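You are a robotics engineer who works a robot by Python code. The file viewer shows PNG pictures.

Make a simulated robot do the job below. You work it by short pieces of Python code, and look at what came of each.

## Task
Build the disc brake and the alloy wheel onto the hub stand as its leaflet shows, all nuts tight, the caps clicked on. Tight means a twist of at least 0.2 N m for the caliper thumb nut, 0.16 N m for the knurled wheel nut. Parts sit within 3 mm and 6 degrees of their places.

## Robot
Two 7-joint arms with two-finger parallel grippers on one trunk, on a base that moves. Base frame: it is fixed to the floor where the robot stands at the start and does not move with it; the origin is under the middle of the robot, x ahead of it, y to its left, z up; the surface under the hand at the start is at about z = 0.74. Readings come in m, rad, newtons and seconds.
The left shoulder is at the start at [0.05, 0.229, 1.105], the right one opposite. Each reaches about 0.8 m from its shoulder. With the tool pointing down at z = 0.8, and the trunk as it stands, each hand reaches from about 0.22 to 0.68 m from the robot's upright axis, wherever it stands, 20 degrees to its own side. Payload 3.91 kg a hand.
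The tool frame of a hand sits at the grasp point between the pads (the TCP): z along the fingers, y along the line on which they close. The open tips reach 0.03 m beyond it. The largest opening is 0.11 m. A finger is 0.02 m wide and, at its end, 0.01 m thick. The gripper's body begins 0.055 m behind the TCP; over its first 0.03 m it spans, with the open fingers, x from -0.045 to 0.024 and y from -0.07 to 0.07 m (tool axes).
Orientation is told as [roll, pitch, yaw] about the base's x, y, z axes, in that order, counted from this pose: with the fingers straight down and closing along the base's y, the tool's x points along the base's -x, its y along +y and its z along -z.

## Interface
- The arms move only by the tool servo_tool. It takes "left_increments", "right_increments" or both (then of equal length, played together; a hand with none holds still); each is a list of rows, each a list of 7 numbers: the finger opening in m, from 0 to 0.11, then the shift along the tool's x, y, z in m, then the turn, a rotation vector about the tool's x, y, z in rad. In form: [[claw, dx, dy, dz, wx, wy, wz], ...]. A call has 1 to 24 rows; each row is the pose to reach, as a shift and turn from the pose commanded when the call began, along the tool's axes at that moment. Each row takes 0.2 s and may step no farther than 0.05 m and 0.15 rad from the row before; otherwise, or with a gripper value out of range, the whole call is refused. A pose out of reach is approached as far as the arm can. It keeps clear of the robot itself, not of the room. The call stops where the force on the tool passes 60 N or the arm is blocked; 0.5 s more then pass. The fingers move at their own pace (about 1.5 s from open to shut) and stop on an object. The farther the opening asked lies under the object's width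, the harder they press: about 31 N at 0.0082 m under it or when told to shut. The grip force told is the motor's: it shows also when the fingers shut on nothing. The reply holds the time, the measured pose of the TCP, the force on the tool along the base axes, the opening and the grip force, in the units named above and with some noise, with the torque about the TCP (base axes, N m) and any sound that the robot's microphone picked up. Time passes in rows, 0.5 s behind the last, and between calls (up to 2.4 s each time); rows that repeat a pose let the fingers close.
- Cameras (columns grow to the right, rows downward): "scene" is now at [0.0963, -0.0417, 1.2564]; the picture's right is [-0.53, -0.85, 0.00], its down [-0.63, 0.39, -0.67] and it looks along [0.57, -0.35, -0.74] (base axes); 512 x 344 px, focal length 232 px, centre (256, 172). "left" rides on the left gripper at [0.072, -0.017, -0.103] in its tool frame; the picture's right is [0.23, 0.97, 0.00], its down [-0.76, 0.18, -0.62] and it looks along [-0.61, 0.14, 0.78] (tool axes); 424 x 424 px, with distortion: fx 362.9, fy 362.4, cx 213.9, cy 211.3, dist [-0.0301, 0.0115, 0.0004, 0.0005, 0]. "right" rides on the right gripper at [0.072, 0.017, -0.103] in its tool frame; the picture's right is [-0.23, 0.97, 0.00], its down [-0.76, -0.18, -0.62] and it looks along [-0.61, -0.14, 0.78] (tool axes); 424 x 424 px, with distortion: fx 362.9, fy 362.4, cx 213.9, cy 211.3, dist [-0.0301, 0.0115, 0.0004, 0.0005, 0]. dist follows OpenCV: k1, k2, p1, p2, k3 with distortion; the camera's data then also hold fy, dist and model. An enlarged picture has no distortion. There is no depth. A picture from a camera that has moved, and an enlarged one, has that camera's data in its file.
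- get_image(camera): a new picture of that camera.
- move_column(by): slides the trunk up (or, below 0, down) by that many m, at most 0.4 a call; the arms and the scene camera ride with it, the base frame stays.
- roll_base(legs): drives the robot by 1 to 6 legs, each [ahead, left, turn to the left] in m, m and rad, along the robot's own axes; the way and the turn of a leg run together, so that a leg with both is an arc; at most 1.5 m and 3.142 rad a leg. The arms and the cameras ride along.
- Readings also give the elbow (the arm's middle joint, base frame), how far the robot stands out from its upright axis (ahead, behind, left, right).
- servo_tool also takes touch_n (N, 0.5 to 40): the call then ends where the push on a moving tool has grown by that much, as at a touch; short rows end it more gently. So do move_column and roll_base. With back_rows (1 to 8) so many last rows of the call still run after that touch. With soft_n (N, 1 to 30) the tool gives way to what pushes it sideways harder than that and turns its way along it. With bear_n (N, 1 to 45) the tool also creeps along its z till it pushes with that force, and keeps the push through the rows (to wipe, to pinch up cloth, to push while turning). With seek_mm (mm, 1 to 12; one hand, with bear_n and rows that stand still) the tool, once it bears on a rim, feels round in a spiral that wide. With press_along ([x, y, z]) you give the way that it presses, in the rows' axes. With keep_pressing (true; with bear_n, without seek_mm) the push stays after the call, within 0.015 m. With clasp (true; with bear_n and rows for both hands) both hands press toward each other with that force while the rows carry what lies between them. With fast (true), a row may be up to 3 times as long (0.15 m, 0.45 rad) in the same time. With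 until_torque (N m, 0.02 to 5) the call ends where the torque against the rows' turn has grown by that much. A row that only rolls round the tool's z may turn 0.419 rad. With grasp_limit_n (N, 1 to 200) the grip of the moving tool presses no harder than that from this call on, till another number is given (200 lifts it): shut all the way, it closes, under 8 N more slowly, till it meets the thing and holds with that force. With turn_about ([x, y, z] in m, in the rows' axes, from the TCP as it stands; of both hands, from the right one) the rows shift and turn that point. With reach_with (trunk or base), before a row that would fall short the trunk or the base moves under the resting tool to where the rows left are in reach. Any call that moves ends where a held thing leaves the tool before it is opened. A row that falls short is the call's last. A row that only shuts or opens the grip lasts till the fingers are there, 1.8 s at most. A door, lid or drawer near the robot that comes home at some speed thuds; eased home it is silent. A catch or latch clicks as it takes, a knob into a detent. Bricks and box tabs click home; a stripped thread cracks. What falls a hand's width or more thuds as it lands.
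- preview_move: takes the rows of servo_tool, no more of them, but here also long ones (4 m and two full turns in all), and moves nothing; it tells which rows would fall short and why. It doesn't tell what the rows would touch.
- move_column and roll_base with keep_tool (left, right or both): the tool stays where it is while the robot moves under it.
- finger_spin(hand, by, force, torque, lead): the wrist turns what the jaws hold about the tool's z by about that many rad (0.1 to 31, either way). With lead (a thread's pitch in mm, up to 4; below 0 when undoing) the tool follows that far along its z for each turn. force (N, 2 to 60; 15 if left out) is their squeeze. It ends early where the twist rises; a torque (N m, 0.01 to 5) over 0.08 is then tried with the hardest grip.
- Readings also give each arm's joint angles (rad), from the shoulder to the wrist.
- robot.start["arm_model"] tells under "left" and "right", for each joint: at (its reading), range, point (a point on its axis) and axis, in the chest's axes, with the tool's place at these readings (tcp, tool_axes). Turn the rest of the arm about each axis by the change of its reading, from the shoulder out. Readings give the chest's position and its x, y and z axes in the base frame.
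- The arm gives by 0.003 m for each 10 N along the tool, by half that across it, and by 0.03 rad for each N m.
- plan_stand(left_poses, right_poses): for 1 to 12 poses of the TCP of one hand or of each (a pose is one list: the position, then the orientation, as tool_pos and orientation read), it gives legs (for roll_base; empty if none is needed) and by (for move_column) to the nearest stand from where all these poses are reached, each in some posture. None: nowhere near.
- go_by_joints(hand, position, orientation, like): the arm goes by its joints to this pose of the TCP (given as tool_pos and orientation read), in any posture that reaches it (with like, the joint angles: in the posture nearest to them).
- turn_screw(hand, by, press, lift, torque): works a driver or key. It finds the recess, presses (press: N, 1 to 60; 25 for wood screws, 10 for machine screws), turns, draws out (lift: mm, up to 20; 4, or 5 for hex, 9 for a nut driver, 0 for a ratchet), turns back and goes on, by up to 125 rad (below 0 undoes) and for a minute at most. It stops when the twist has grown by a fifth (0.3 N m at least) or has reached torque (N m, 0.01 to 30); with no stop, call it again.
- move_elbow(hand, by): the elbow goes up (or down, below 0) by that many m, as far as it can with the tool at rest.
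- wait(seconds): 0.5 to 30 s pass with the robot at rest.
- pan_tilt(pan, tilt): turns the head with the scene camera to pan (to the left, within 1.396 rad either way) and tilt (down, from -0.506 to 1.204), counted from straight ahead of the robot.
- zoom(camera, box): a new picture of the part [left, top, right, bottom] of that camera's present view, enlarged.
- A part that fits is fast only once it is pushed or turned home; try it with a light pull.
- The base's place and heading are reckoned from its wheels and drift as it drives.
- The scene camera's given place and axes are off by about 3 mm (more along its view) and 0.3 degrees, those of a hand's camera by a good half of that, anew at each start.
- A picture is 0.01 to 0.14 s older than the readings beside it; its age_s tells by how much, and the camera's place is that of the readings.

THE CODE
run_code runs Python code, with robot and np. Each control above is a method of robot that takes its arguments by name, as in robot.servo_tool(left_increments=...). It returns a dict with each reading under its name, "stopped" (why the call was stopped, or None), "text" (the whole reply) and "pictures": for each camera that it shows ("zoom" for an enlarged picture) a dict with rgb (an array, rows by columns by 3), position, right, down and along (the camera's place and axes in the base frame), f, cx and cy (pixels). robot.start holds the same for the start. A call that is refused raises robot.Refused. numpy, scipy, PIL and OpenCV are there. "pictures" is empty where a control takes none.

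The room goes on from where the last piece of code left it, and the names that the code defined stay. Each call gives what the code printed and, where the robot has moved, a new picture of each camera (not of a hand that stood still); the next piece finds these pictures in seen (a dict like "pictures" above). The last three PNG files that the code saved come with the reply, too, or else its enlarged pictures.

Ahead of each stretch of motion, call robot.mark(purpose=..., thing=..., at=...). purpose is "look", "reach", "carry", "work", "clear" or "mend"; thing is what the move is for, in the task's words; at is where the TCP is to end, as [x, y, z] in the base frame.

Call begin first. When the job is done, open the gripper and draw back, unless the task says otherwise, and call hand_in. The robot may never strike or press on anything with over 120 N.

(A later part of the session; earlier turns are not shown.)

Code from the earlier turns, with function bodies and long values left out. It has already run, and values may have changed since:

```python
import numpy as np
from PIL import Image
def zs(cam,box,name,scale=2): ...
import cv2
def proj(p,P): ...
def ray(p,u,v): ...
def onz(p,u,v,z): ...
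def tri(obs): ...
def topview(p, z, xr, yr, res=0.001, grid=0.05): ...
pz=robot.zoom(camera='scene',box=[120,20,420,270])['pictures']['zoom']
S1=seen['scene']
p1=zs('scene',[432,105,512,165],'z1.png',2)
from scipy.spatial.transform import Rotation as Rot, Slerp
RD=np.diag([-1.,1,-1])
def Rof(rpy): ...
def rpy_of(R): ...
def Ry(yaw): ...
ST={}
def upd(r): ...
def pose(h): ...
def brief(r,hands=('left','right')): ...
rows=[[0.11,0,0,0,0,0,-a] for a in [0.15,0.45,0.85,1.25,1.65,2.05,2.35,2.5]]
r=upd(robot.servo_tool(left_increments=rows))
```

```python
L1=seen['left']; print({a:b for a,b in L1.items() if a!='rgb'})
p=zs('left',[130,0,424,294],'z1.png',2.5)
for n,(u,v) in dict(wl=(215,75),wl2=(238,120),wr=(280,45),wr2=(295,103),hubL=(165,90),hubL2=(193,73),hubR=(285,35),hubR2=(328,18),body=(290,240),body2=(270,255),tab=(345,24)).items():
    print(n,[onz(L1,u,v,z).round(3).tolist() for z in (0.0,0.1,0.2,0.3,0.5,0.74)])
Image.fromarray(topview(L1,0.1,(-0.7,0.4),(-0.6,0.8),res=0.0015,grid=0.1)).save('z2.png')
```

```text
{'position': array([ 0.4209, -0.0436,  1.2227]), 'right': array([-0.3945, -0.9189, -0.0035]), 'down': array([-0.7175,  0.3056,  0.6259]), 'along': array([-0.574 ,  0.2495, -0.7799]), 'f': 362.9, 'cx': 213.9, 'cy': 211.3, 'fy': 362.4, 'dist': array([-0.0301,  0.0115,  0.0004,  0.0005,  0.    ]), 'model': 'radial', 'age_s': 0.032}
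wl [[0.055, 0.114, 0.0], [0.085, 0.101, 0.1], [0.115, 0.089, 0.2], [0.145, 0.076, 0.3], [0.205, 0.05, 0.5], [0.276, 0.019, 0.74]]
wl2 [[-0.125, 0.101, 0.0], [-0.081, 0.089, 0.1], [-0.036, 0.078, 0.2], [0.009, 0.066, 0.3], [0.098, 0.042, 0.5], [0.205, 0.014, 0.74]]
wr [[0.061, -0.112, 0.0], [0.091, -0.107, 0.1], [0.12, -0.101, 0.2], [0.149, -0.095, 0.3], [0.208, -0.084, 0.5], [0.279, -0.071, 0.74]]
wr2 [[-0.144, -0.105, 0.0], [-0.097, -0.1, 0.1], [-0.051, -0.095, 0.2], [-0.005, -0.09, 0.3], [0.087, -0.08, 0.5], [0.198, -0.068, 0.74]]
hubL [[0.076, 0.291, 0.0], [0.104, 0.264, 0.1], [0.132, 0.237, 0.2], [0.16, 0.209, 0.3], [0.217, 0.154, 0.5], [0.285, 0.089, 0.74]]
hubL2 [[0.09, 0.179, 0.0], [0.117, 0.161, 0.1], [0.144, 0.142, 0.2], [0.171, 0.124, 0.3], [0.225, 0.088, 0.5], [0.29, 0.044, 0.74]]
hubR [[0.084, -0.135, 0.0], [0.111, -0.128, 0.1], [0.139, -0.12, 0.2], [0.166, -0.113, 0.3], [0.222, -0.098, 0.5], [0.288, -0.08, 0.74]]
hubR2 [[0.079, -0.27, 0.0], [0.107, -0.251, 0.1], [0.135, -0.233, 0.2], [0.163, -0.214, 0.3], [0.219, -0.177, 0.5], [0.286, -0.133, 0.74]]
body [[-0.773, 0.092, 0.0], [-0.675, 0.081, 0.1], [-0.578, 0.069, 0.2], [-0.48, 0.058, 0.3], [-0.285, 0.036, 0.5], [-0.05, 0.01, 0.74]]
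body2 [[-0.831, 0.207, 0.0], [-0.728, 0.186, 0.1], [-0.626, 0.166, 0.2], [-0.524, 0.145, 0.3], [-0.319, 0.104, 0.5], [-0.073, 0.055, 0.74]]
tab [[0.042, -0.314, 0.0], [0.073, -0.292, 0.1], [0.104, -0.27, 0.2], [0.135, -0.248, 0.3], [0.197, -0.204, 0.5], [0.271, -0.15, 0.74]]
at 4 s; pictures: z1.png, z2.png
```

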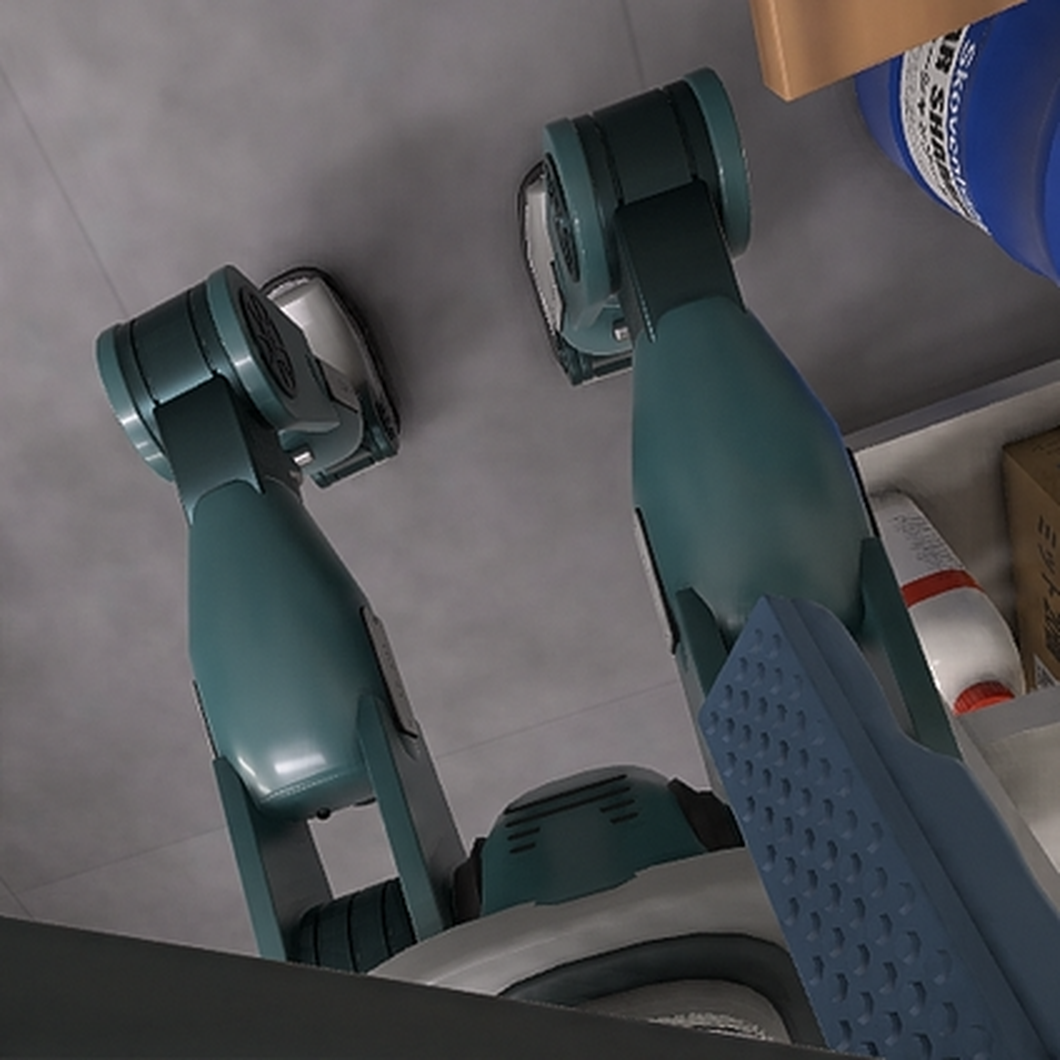

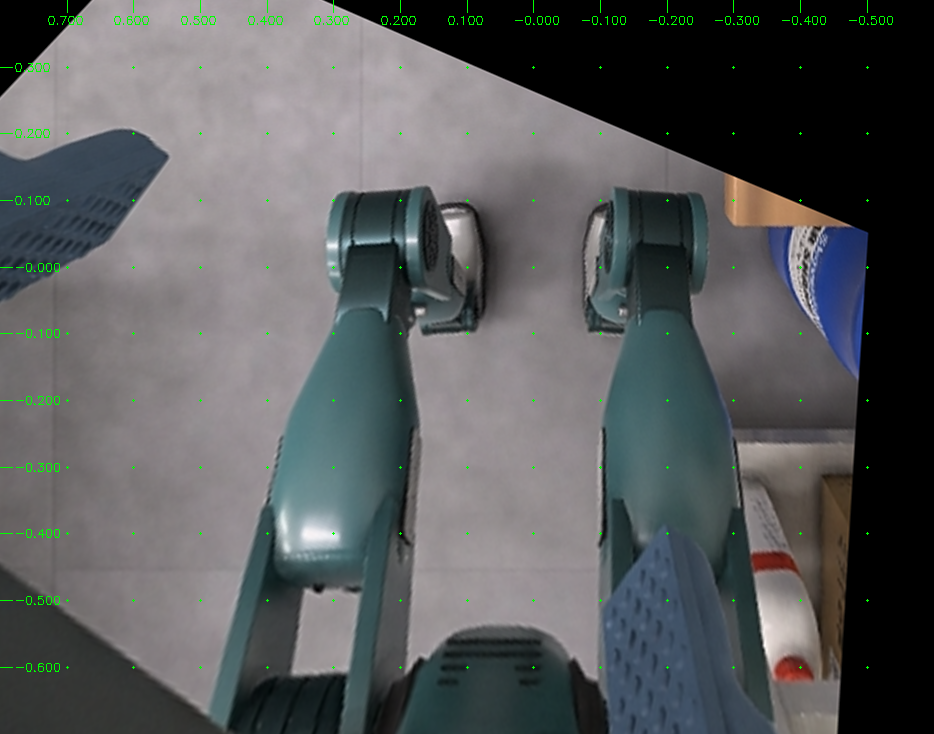

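```python
import pickle
def zoomv(cam,box,name=None,scale=2,marks=None):
    p=robot.zoom(camera=cam,box=[int(round(b)) for b in box])['pictures']['zoom']
    if name: show(p,name,scale,marks)
    return p
def show(p,name,scale=2,marks=None,crop=None,gamma=1.0):
    im=np.ascontiguousarray(p['rgb'])
    if gamma!=1.0: im=(255*(im/255.)**gamma).astype(np.uint8)
    x0=y0=0
    if crop: x0,y0=crop[0],crop[1]; im=im[crop[1]:crop[3],crop[0]:crop[2]]
    im=cv2.resize(im,None,fx=scale,fy=scale,interpolation=cv2.INTER_CUBIC)
    if marks is not None:
        for m in marks:
            uv=(proj(p,m)-[x0,y0]+0.5)*scale-0.5
            if len(uv)==1: cv2.drawMarker(im,tuple(int(round(a)) for a in uv[0]),(0,255,0),cv2.MARKER_CROSS,9,1)
            else: cv2.polylines(im,[np.round(uv*16).astype(np.int32)],False,(0,255,0),1,cv2.LINE_AA,4)
    Image.fromarray(im).save(name)
Ra=zoomv('right',[0,60,240,300],'z1.png',2.5)
print({a:b for a,b in Ra.items() if a!='rgb'},Ra['rgb'].shape)
show(pz,'z2.png',5,crop=(230,100,440,260))
```

```text
{'position': array([ 0.2643, -0.3315,  1.1749]), 'right': array([2.277e-01, 9.737e-01, 4.000e-04]), 'down': array([ 0.7612, -0.1782,  0.6236]), 'along': array([ 0.6073, -0.1417, -0.7817]), 'f': 632.1, 'cx': 378.0, 'cy': 267.6, 'age_s': 0.028} (424, 424, 3)
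at 4 s; pictures: z1.png, z2.png
```

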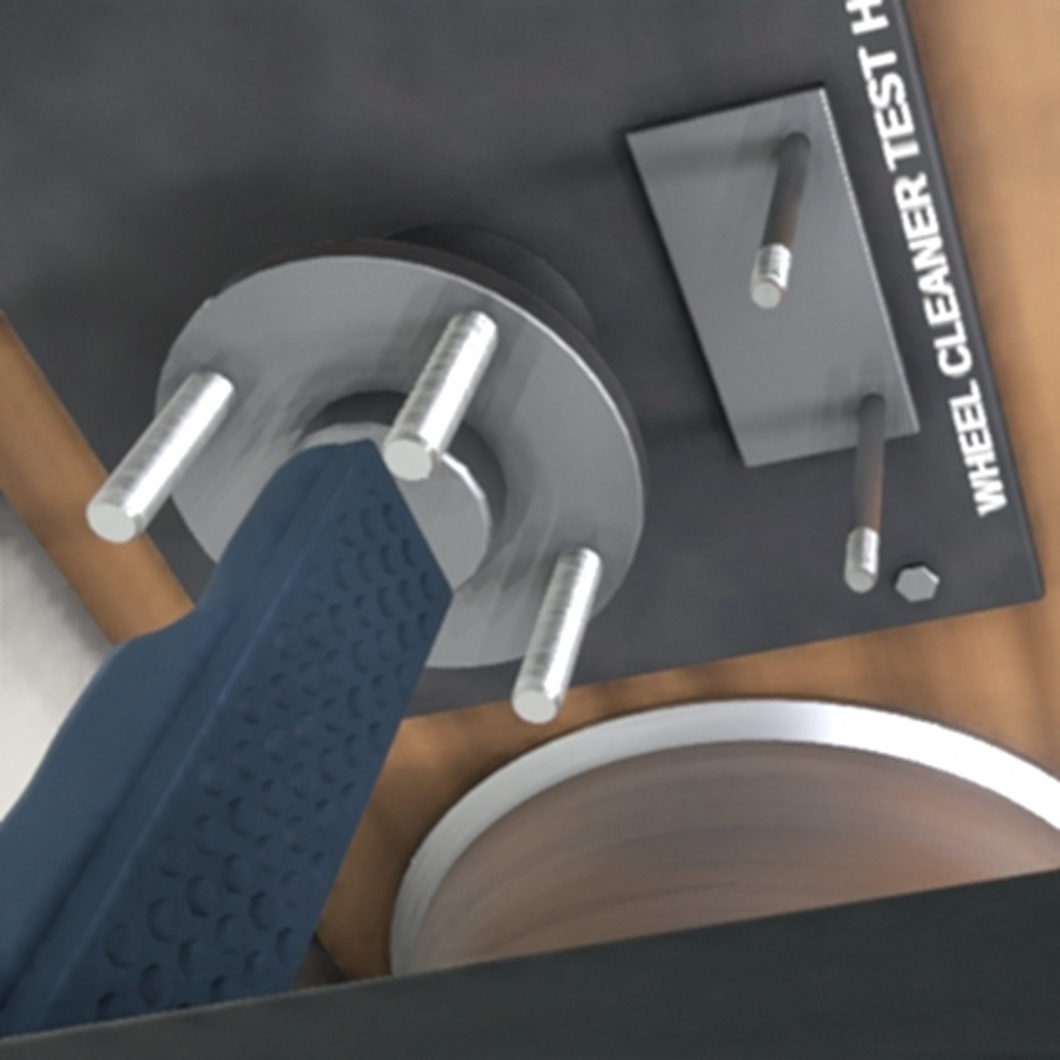

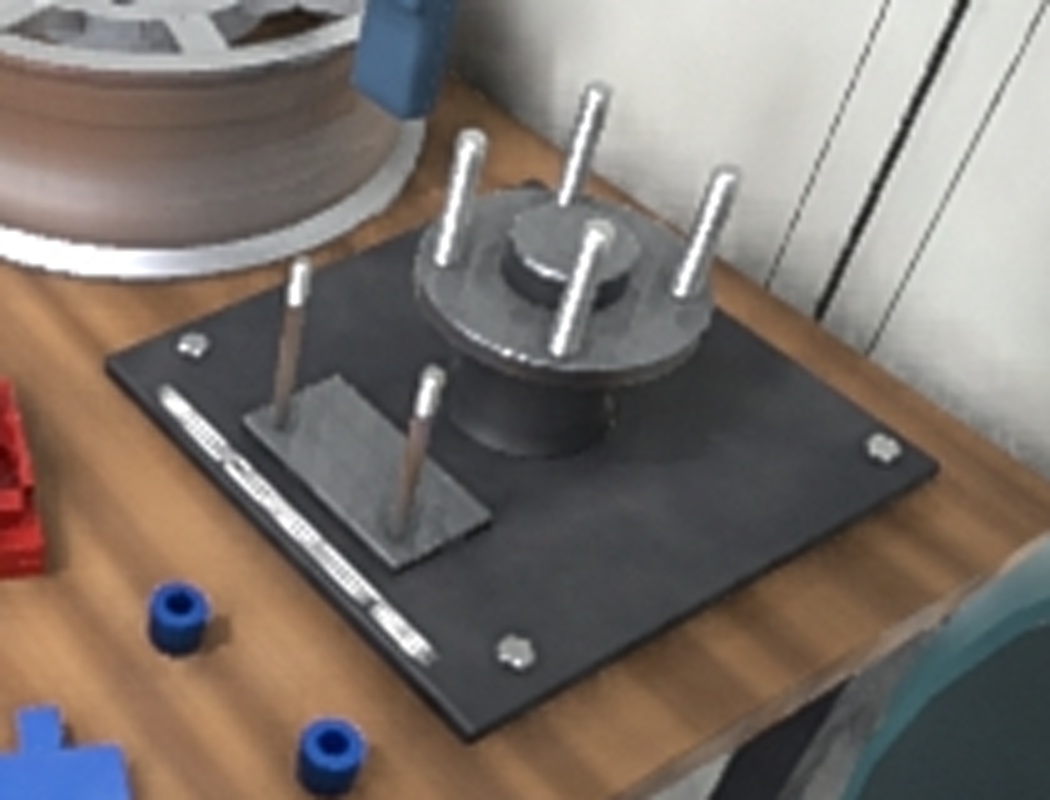

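```python
def U(u,v,scale,crop=(0,0)): return ((u+0.5)/scale-0.5+crop[0],(v+0.5)/scale-0.5+crop[1])
A=lambda u,v:(Ra,*U(u,v,2.5)); B=lambda u,v:(pz,*U(u,v,5,(230,100)))
for n,a,b in [('stud--',A(112,522),B(727,174)),('stud-+',A(410,462),B(600,231)),('stud++',A(535,705),B(472,137)),('pin-',A(767,294),B(434,372)),('pin+',A(860,579),B(303,262)),
  ('ped1',A(824,89),B(397,562)),('ped2',A(627,135),B(492,517)),('ped3',A(748,466),B(338,374)),('ped4',A(918,431),B(244,418)),('bolt',A(917,583),B(194,343)),('plate',A(1043,596),B(107,358))]:
    X,res=tri([a,b]); print(n,X.round(4),res)
Rb=zoomv('right',[255,110,365,230],'z1.png',2.5)
show(pz,'z2.png',7,crop=(170,150,280,290))
```

```text
stud-- [ 0.4001 -0.5442  0.8964] [0.0023 0.0023]
stud-+ [ 0.4009 -0.4773  0.8955] [0.0025 0.0025]
stud++ [ 0.4662 -0.4745  0.8998] [0.0005 0.0005]
pin- [ 0.3976 -0.4023  0.8624] [0.0013 0.0013]
pin+ [ 0.474  -0.402   0.8629] [0.0005 0.0005]
ped1 [ 0.3852 -0.3922  0.7747] [0.002 0.002]
ped2 [ 0.3861 -0.4455  0.7704] [0.0021 0.0021]
ped3 [ 0.4845 -0.4429  0.7772] [0.0014 0.0014]
ped4 [ 0.4868 -0.3924  0.7733] [0.0013 0.0013]
bolt [ 0.5422 -0.4059  0.7698] [0.0007 0.0007]
plate [ 0.5595 -0.3688  0.765 ] [0.0008 0.0008]
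at 4 s; pictures: z1.png, z2.png
```

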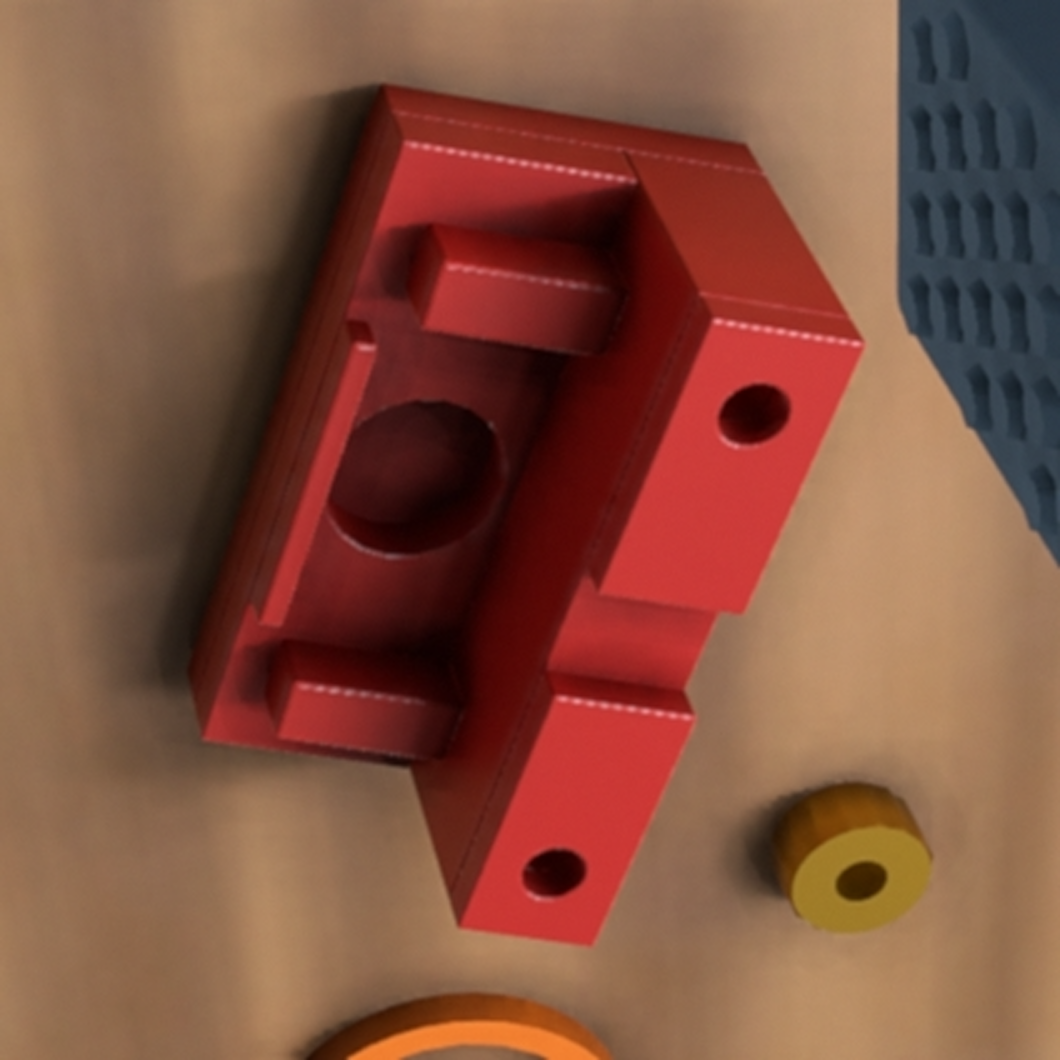

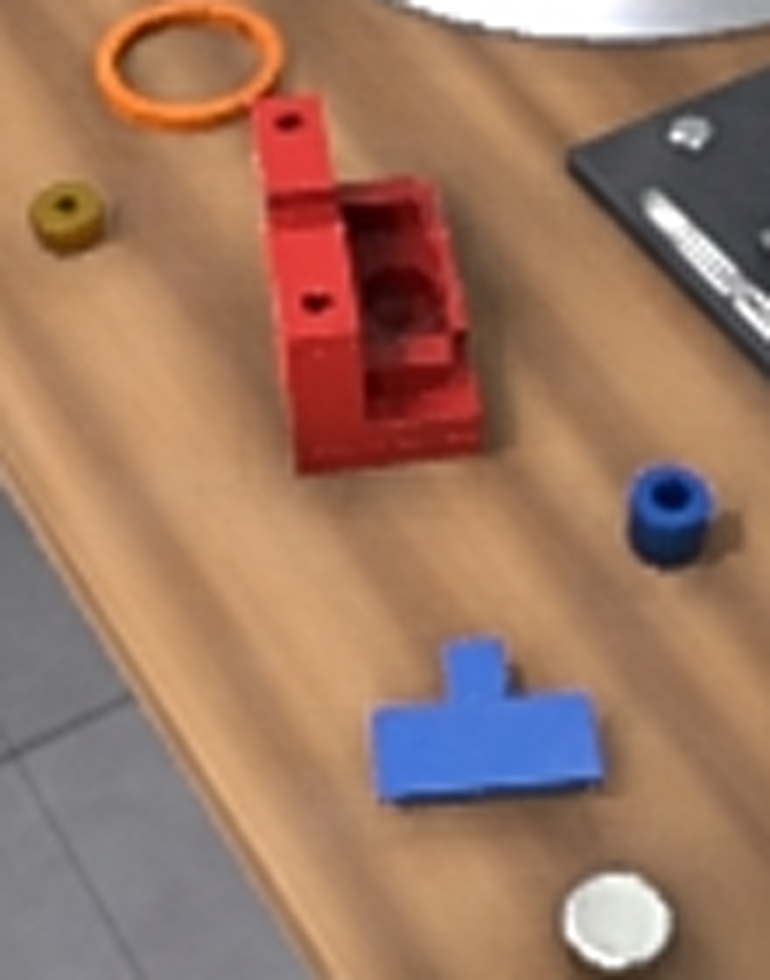

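```python
def leg_to(x,y,th):
    x0,y0,t0=ST['robot x, y, heading']
    c,s=np.cos(t0),np.sin(t0); d=np.array([c*(x-x0)+s*(y-y0),-s*(x-x0)+c*(y-y0)]); a=th-t0
    if abs(a)<1e-4: return [float(d[0]),float(d[1]),0.0]
    V=np.array([[np.sin(a)/a,-(1-np.cos(a))/a],[(1-np.cos(a))/a,np.sin(a)/a]])
    u=np.linalg.solve(V,d); return [float(u[0]),float(u[1]),float(a)]
lg=leg_to(0.585,0.03,-np.pi/2); print(lg)
robot.mark(purpose='reach',thing='caliper body and the other parts on the table',at=[0.236,-0.306,1.074])
r=upd(robot.roll_base(legs=[lg])); brief(r); print(r['robot x, y, heading'],r['chest position'],r['chest axes'],r['stands out'])
robot.mark(purpose='look',thing='hub stand and parts',at=list(r['right_tool_pos']))
r=upd(robot.pan_tilt(pan=0.1,tilt=0.9))
```

```text
[0.43827980558229457, 0.4828015897797348, -1.5747963267948966]
t 8.6 stopped: None
  left p [ 0.5245 -0.3305  1.1196] o [-0.002 -0.004  0.825] F [0.1, 0.1, -0.1] T [-0.02, -0.01, 0.0] w 0.11 gf 0.0 q [ 2.34  0.22 -1.77  1.68 -0.83  1.51  0.71]
  right p [ 0.191  -0.2787  1.074 ] o [ 1.000e-03 -1.000e-03 -1.677e+00] F [-0.7, -0.4, -0.7] T [0.03, -0.03, -0.01] w 0.1099 gf 0.0 q [-0.07  2.03  0.37  2.06 -1.03  1.59 -2.54]
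  > cut short: leg 1
[0.5752, 0.0164, -1.673] [0.5745, 0.0176, 1.105] [[-0.1062, -0.9943, 0.0003], [0.9943, -0.1062, 0.0001], [-0.0001, 0.0003, 1.0]] [0.447, 0.295, 0.333, 0.577]
at 10 s; pictures: scene, right, left
```

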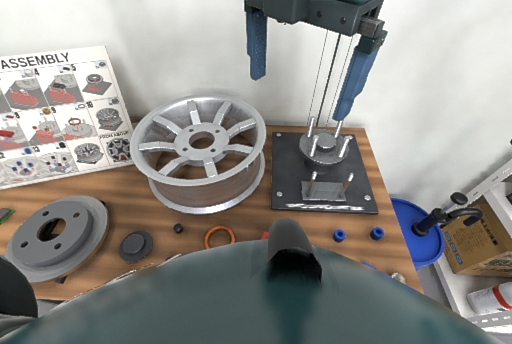

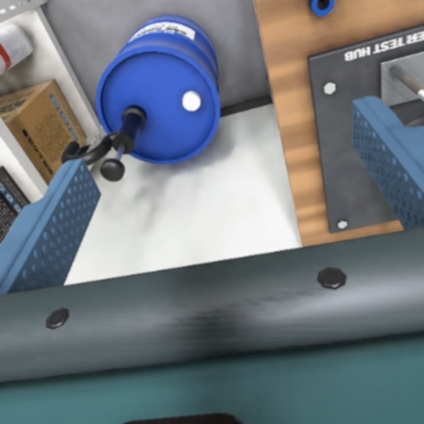

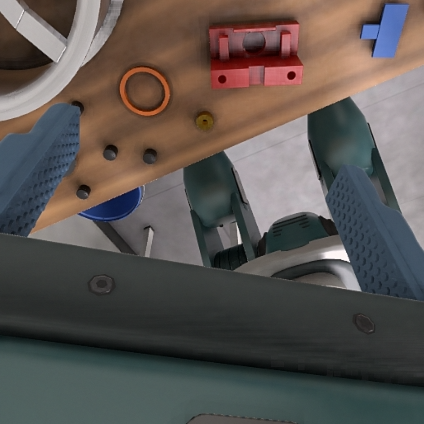

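```python
print(r['text'])
S2=seen['scene']; L2=seen['left']; R2=seen['right']
Sa=zoomv('scene',[250,110,400,250],'z1.png',2.5)
La=zoomv('left',[190,0,320,130],'z2.png',2.5)
Image.fromarray(topview(L2,0.75,(0.25,0.95),(-0.55,0.15),res=0.0008)).save('z3.png')
```

```text
clock: 9.9
left_tool_pos: [0.5247, -0.3309, 1.1195]
left_orientation: [-0.002, -0.004, 0.825]
left_force: [-0.2, -0.3, 0.3]
left_torque: [0.06, 0.02, -0.01]
left_grip_width: 0.11
left_gripper_force: 0.2
left_joint angles: [2.342, 0.216, -1.773, 1.676, -0.826, 1.508, 0.712]
left_elbow: [0.8213, -0.2832, 1.3152]
right_tool_pos: [0.1912, -0.279, 1.0739]
right_orientation: [0.0, -0.001, -1.677]
right_force: [0.0, -0.2, -0.3]
right_torque: [0.01, 0.02, 0.02]
right_grip_width: 0.1099
right_gripper_force: 0.1
right_joint angles: [-0.072, 2.03, 0.372, 2.059, -1.033, 1.592, -2.545]
right_elbow: [0.0645, -0.0065, 1.2477]
trunk travel left (down, up): [-0.325, 0.178]
robot x, y, heading: [0.5754, 0.0162, -1.673]
stands out: [0.447, 0.295, 0.333, 0.577]
chest position: [0.5747, 0.0172, 1.105]
chest axes: [[-0.1063, -0.9943, 0.0], [0.9943, -0.1063, 0.0], [0.0, 0.0, 1.0]]
head pan, tilt: [0.099, 0.899]
at 10 s; pictures: z1.png, z2.png, z3.png
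```

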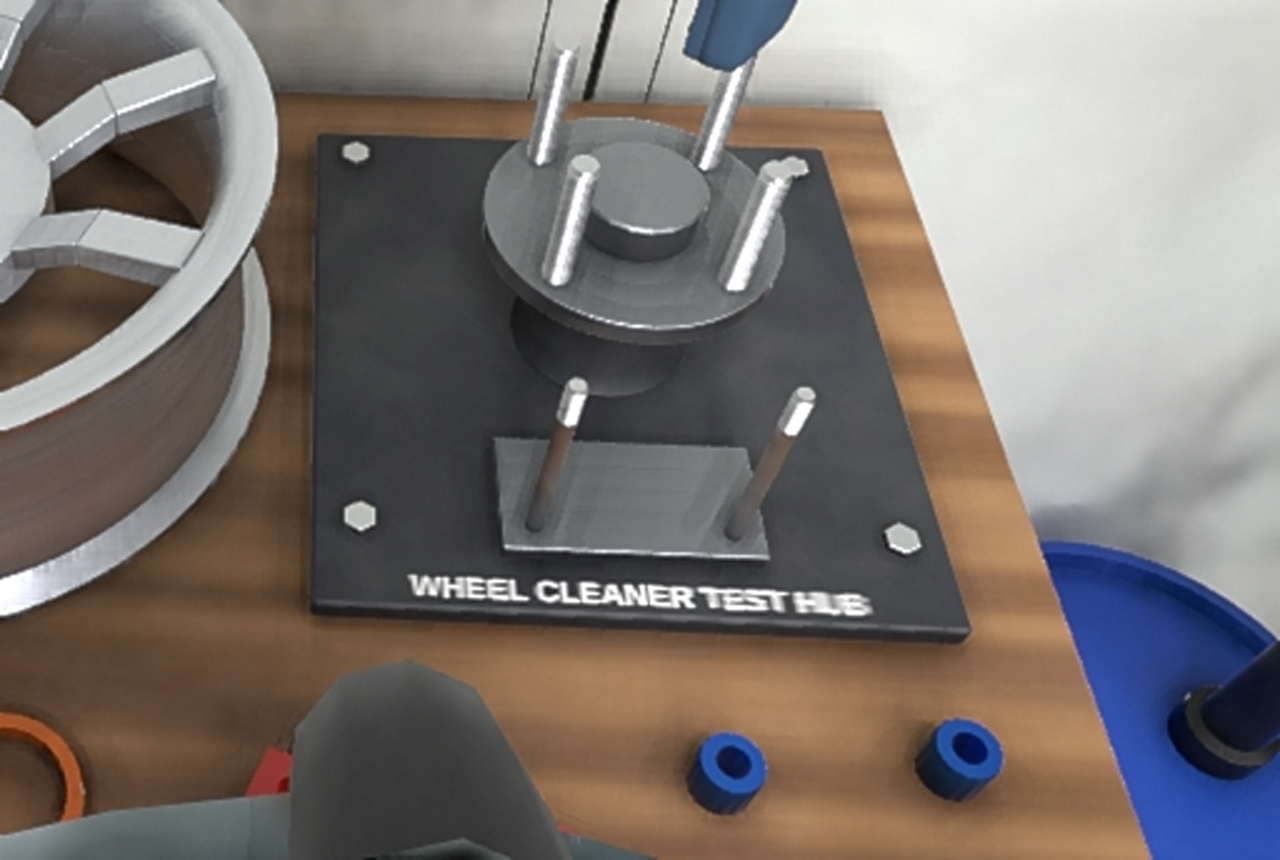

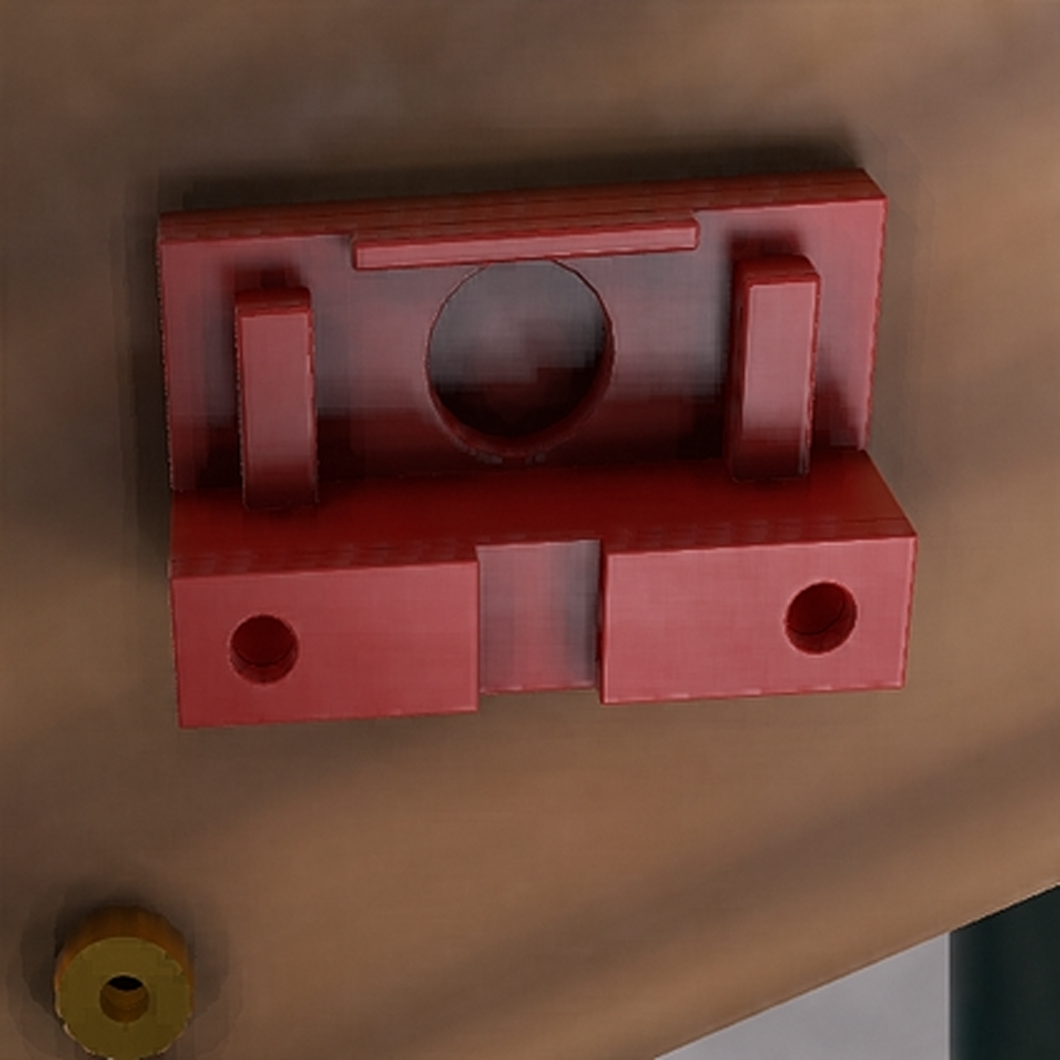

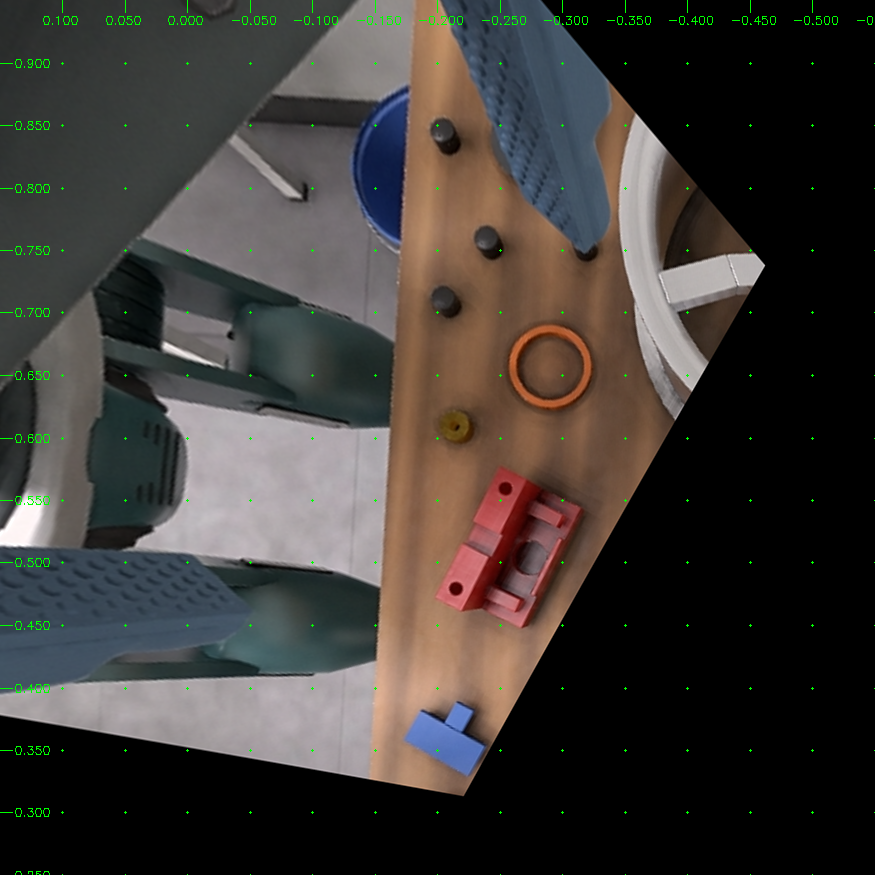

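```python
Sg=zoomv('scene',[230,0,410,125],'z1.png',2.5)
Sw=zoomv('scene',[110,85,290,220],'z2.png',2.5)
Sl=zoomv('scene',[60,90,150,175],'z3.png',3)
Sd=zoomv('scene',[0,185,160,295])
```

```text
at 10 s; pictures: z1.png, z2.png, z3.png
```

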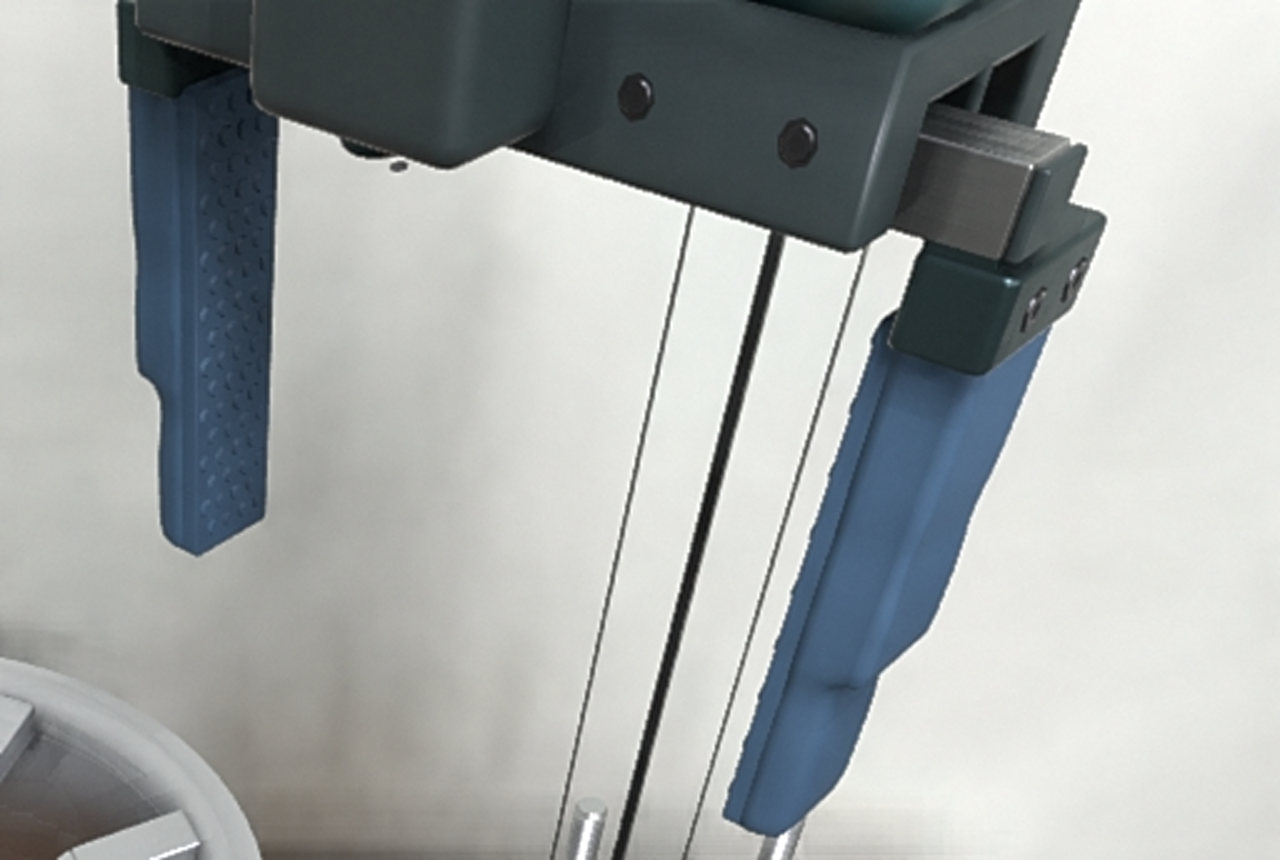

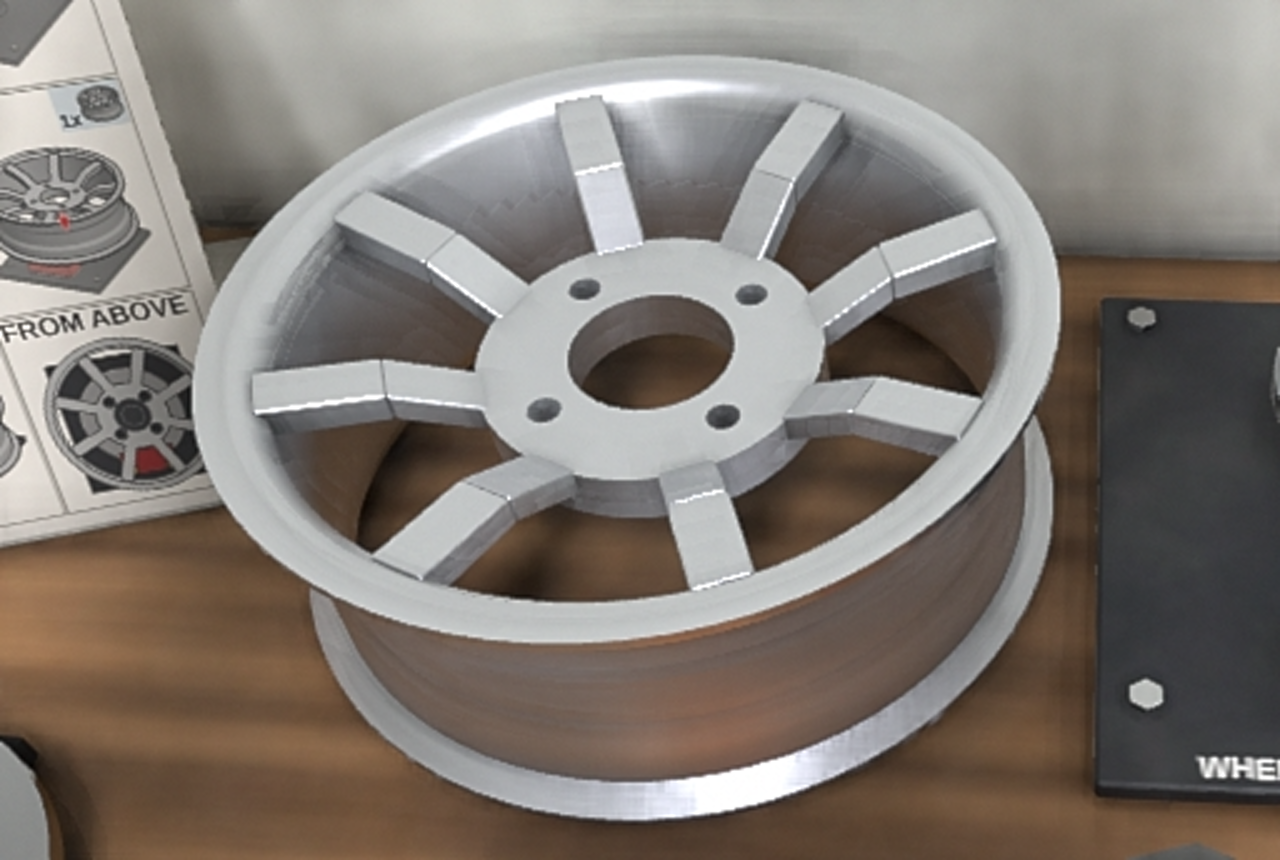

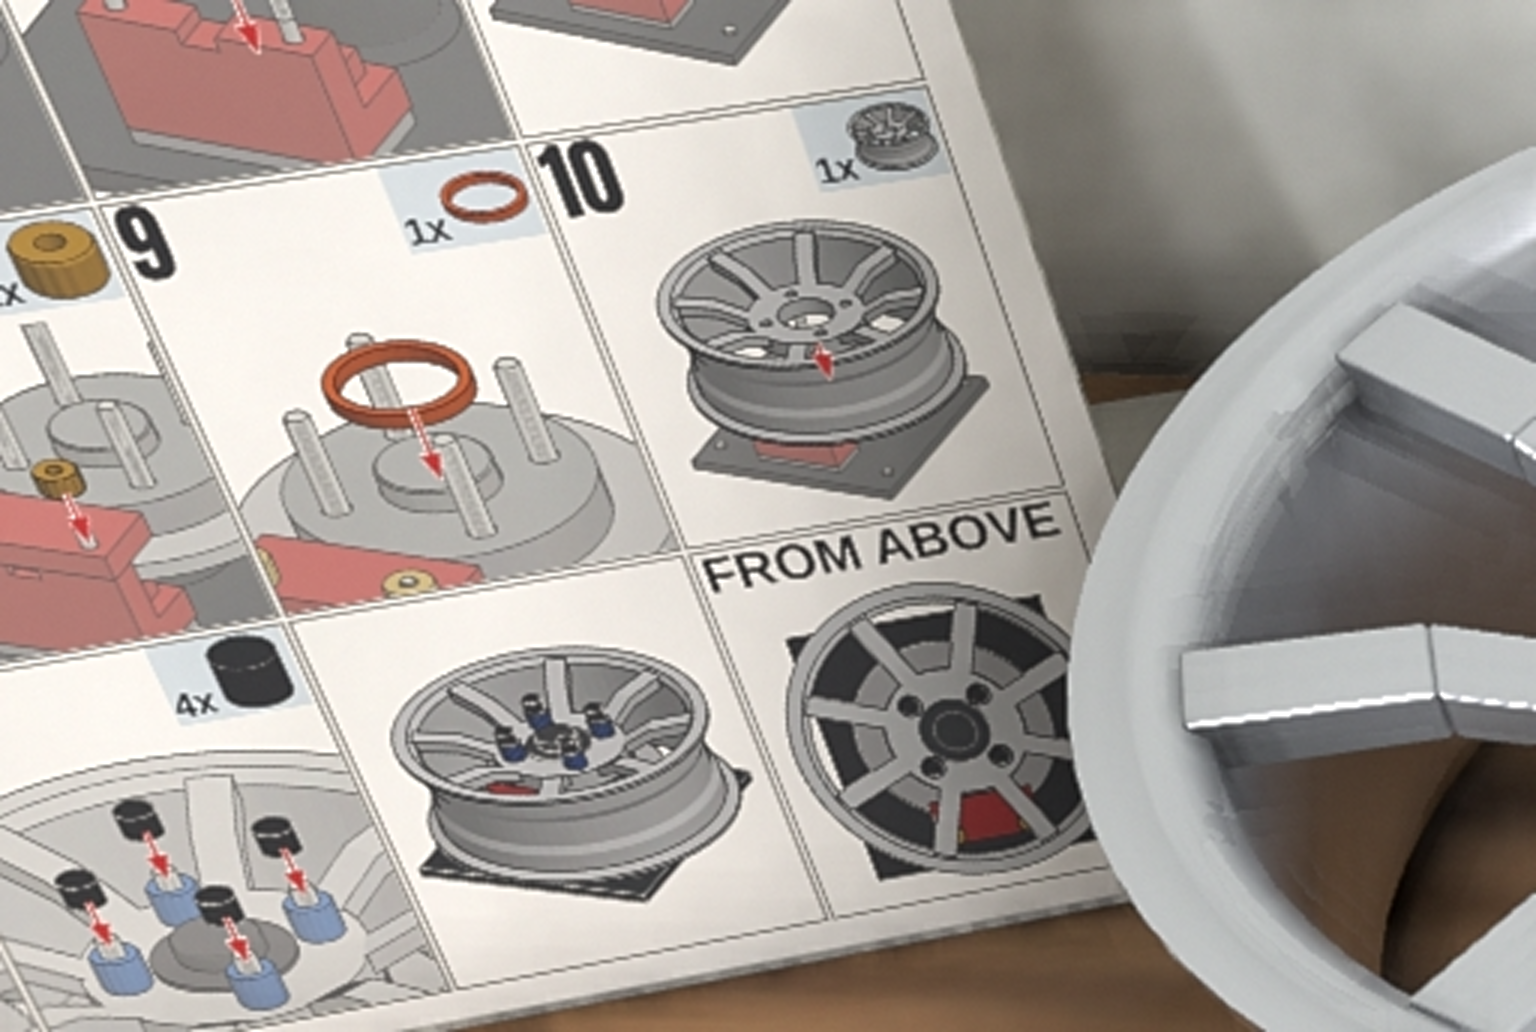

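```python
A=lambda u,v:(Sa,*U(u,v,2.5))
for n,(u,v),z in [('pin+',(575,385),0.857),('pin-',(805,395),0.857),('stud++',(585,164),0.892),('stud-+',(776,172),0.892),('stud+-',(565,47),0.892),('boltA',(360,516),0.763),('boltB',(902,539),0.763),('boltC',(356,153),0.763),('nutA',(733,757),0.772),('nutB',(969,741),0.772),('ped',(504,549),0.768),('ped',(769,557),0.768),('ped',(746,449),0.768),('ped',(496,438),0.768)]:
    print(n,onz(*A(u,v),z).round(4))
# caliper from the left camera, height from the 76 mm hole pitch
B=lambda u,v:(La,*U(u,v,2.5))
for z in (0.80,0.81,0.82,0.83):
    h1=onz(*B(264,649),z);h2=onz(*B(821,617),z); print(z,h1.round(4),h2.round(4),np.linalg.norm(h1-h2).round(4))
print('tri',tri([B(264,649),A(287,789)]))
# vertical edge lengths
def vert(p,top,bot,ztop):
    T=onz(p,*top,ztop); d=ray(p,*bot); o=np.array(p['position'])
    t=((T-o)[:2]@d[:2])/(d[:2]@d[:2]); return (o+t*d).round(4),T.round(4)
print(vert(La,U(916,533,2.5),U(866,449,2.5),0.815))
# old right picture
C=lambda u,v:(Rb,*U(u,v,2.5))
for z in (0.80,0.81,0.82,0.83):
    h1=onz(*C(754,414),z);h2=onz(*C(554,872),z); print(z,h1.round(4),h2.round(4),np.linalg.norm(h1-h2).round(4),vert(Rb,U(862,342,2.5),U(747,145,2.5),z))
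pL,RL=pose('left')
def ontool(p,u,v,P,R,axis,val):
    o=R.T@(np.array(p['position'])-P); d=R.T@ray(p,u,v); return (o+d*(val-o[axis])/d[axis]).round(4)
for n,(u,v),ax,val in [('tipL_in_a',(198,555),2,0.03),('tipL_in_b',(264,518),2,0.03),('tipR',(725,817),2,0.03),('tipR',(775,836),2,0.03),('bodycorner',(852,252),2,-0.055),('bodycorner',(852,252),0,0.024),('bodycorner',(852,252),0,-0.045),('holder',(975,375),1,0.07),('holder',(975,375),1,-0.07)]:
    print(n,ontool(Sg,*U(u,v,2.5),pL,RL,ax,val))
```

```text
pin+ [ 0.4423 -0.3974  0.857 ]
pin- [ 0.3622 -0.3924  0.857 ]
stud++ [ 0.4331 -0.4732  0.892 ]
stud-+ [ 0.364  -0.4684  0.892 ]
stud+- [ 0.4297 -0.5407  0.892 ]
boltA [ 0.5105 -0.4041  0.763 ]
boltB [ 0.2928 -0.3915  0.763 ]
boltC [ 0.4974 -0.6208  0.763 ]
nutA [ 0.386  -0.2954  0.772 ]
nutB [ 0.3    -0.3009  0.772 ]
ped [ 0.455  -0.3849  0.768 ]
ped [ 0.3508 -0.3804  0.768 ]
ped [ 0.3473 -0.433   0.768 ]
ped [ 0.4512 -0.4394  0.768 ]
0.8 [ 0.5516 -0.2685  0.8   ] [ 0.4799 -0.2332  0.8   ] 0.0799
0.81 [ 0.55   -0.2715  0.81  ] [ 0.4801 -0.237   0.81  ] 0.078
0.82 [ 0.5485 -0.2745  0.82  ] [ 0.4803 -0.2408  0.82  ] 0.0761
0.83 [ 0.547  -0.2775  0.83  ] [ 0.4804 -0.2447  0.83  ] 0.0743
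tri (array([ 0.54871893, -0.27042221,  0.80777536]), array([0.0017, 0.0017]))
(array([ 0.4646, -0.2431,  0.7753]), array([ 0.4647, -0.2431,  0.815 ]))
0.8 [ 0.5076 -0.2404  0.8   ] [ 0.5809 -0.2714  0.8   ] 0.0795 (array([ 0.4997, -0.226 ,  0.7409]), array([ 0.4998, -0.2262,  0.8   ]))
0.81 [ 0.5011 -0.2428  0.81  ] [ 0.5724 -0.273   0.81  ] 0.0774 (array([ 0.4934, -0.2288,  0.7525]), array([ 0.4935, -0.229 ,  0.81  ]))
0.82 [ 0.4946 -0.2452  0.82  ] [ 0.564  -0.2746  0.82  ] 0.0753 (array([ 0.4871, -0.2316,  0.764 ]), array([ 0.4872, -0.2318,  0.82  ]))
0.83 [ 0.4881 -0.2477  0.83  ] [ 0.5555 -0.2762  0.83  ] 0.0732 (array([ 0.4808, -0.2344,  0.7756]), array([ 0.4809, -0.2346,  0.83  ]))
tipL_in_a [-0.0039 -0.0573  0.03  ]
tipL_in_b [ 0.0147 -0.057   0.03  ]
tipR [-0.0045  0.0567  0.03  ]
tipR [-0.0032  0.0649  0.03  ]
bodycorner [-0.0138  0.0536 -0.055 ]
bodycorner [ 0.024   0.0387 -0.0404]
bodycorner [-0.045   0.0659 -0.067 ]
holder [-0.0072  0.07   -0.0439]
holder [ 0.4575 -0.07    0.1548]
at 10 s; pictures: none, as the robot has not moved
```

```python
OPEN={'left':0.11,'right':0.11}
def dense(h,wps,start=None,blend=0.03):
    # wps: list of (pos, yaw or R or None, opening or None); returns dense samples
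    p0,R0_=start if start is not None else pose(h)
    P=[p0];Rs=[R0_];W=[OPEN[h]];ang=[np.zeros(3)]
    for w in wps:
        p,R,o=(list(w)+[None,None])[:3]
        P.append(np.array(p,float) if p is not None else P[-1]); W.append(W[-1] if o is None else o)
        Rs.append(Rs[-1] if R is None else (Ry(R) if np.isscalar(R) else R))
    out=[]
    for i in range(len(P)-1):
        rv=Rot.from_matrix(Rs[i].T@Rs[i+1]).as_rotvec()
        n=max(2,int(np.linalg.norm(P[i+1]-P[i])/0.0005),int(np.linalg.norm(rv)/0.0025))
        for t in np.arange(1,n+1)/n:
            out.append((P[i]+t*(P[i+1]-P[i]),Rs[i]@Rot.from_rotvec(rv*t).as_matrix(),W[i+1]))
    out=[(P[0],Rs[0],W[1])]+out
    Ps=np.array([o[0] for o in out])
    k=int(blend/0.0005)
    if len(wps)>1 and k>1:
        Q=Ps.copy()
        for i in range(len(Ps)):
            m=min(k,i,len(Ps)-1-i); Q[i]=Ps[i-m:i+m+1].mean(0)
        Ps=Q
    return Ps,[o[1] for o in out],[o[2] for o in out],(p0,R0_)
def costs(D,v,w):
    Ps,Rs,_,_=D
    dp=np.linalg.norm(np.diff(Ps,axis=0),axis=1)
    M=np.array(Rs); dr=Rot.from_matrix(np.einsum('nji,njk->nik',M[:-1],M[1:])).magnitude()
    return np.concatenate([[0],np.cumsum(np.maximum(dp/v,dr/w)+1e-9)])
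def ease(n):
    if n<=2: s=np.ones(n)
    else:
        s=np.ones(n); s[0]=0.5; s[-1]=0.35
        if n>4: s[-2]=0.75
    return np.cumsum(s)/s.sum(),s.sum()
def mkrows(D,C,n):
    Ps,Rs,Ws,(p0,R0_)=D
    rows=[]
    for t in ease(n)[0]:
        f=np.interp(t*C[-1],C,np.arange(len(C))); i=min(int(f),len(C)-2); a=f-i
        p=Ps[i]*(1-a)+Ps[i+1]*a; R=Rs[i]@Rot.from_rotvec(a*Rot.from_matrix(Rs[i].T@Rs[i+1]).as_rotvec()).as_matrix()
        rv=Rot.from_matrix(R0_.T@R).as_rotvec()
        if rows:
            prev=np.array(rows[-1][4:]); nr=np.linalg.norm(rv)
            if nr>1e-6:
                alt=rv*(1-2*np.pi/nr)
                if np.linalg.norm(alt-prev)<np.linalg.norm(rv-prev): rv=alt
        rows.append([float(Ws[i+1])]+[float(x) for x in R0_.T@(p-p0)]+[float(x) for x in rv])
    return rows
LOG=[]
def plan(left=None,right=None,v=0.045,w=0.14,blend=0.03,nmin=1,hold=0):
    Ds={h:dense(h,wp,blend=blend) for h,wp in (('left',left),('right',right)) if wp is not None}
    Cs={h:costs(D,v,w) for h,D in Ds.items()}
    need=max(C[-1] for C in Cs.values()); n=nmin
    while ease(n)[1]<need: n+=1
    kw={}
    for h in Ds:
        rows=mkrows(Ds[h],Cs[h],n); kw[h+'_increments']=rows+[rows[-1]]*hold
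    return kw
def go(left=None,right=None,v=0.045,w=0.14,blend=0.03,nmin=1,hold=0,check=True,quiet=False,**opt):
    kw=plan(left,right,v,w,blend,nmin,hold)
    n=len(next(iter(kw.values())))
    assert n<=24,('too many rows',n)
    if check:
        t=robot.preview_move(**kw)['text']
        if 'every row is in reach' not in t or 'short' in t: print(t); raise RuntimeError('not in reach')
    r=upd(robot.servo_tool(**kw,**opt))
    for k,rows in kw.items(): OPEN[k.split('_')[0]]=rows[-1][0]
    if not quiet: brief(r,[k.split('_')[0] for k in kw])
    return r
def pv(left=None,right=None,**k):
    kw=plan(left,right,**k); print(len(next(iter(kw.values()))),robot.preview_move(**kw)['text'])
calc=np.array([0.515,-0.2535]); cal_yaw=np.radians(-206.2)
Lw=[([0.80,-0.31,1.09],0.45),([1.10,-0.32,0.99],-0.1)]
Rw=[([0.36,-0.27,1.01],-2.7,0.06),([calc[0],calc[1],0.90],cal_yaw,0.06)]
pv(Lw,Rw)
```

```text
16 right hand would fall short: row 13, 14, 15, 16 (row 13: joint 1, 2 at its end (1 is at the shoulder); short by 0.018 m and 0.087 rad; the last pose is in reach with the trunk moved by 0.05 m; with reach_with the robot looks for a place from which the rows are in reach)
at 10 s; pictures: scene
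```

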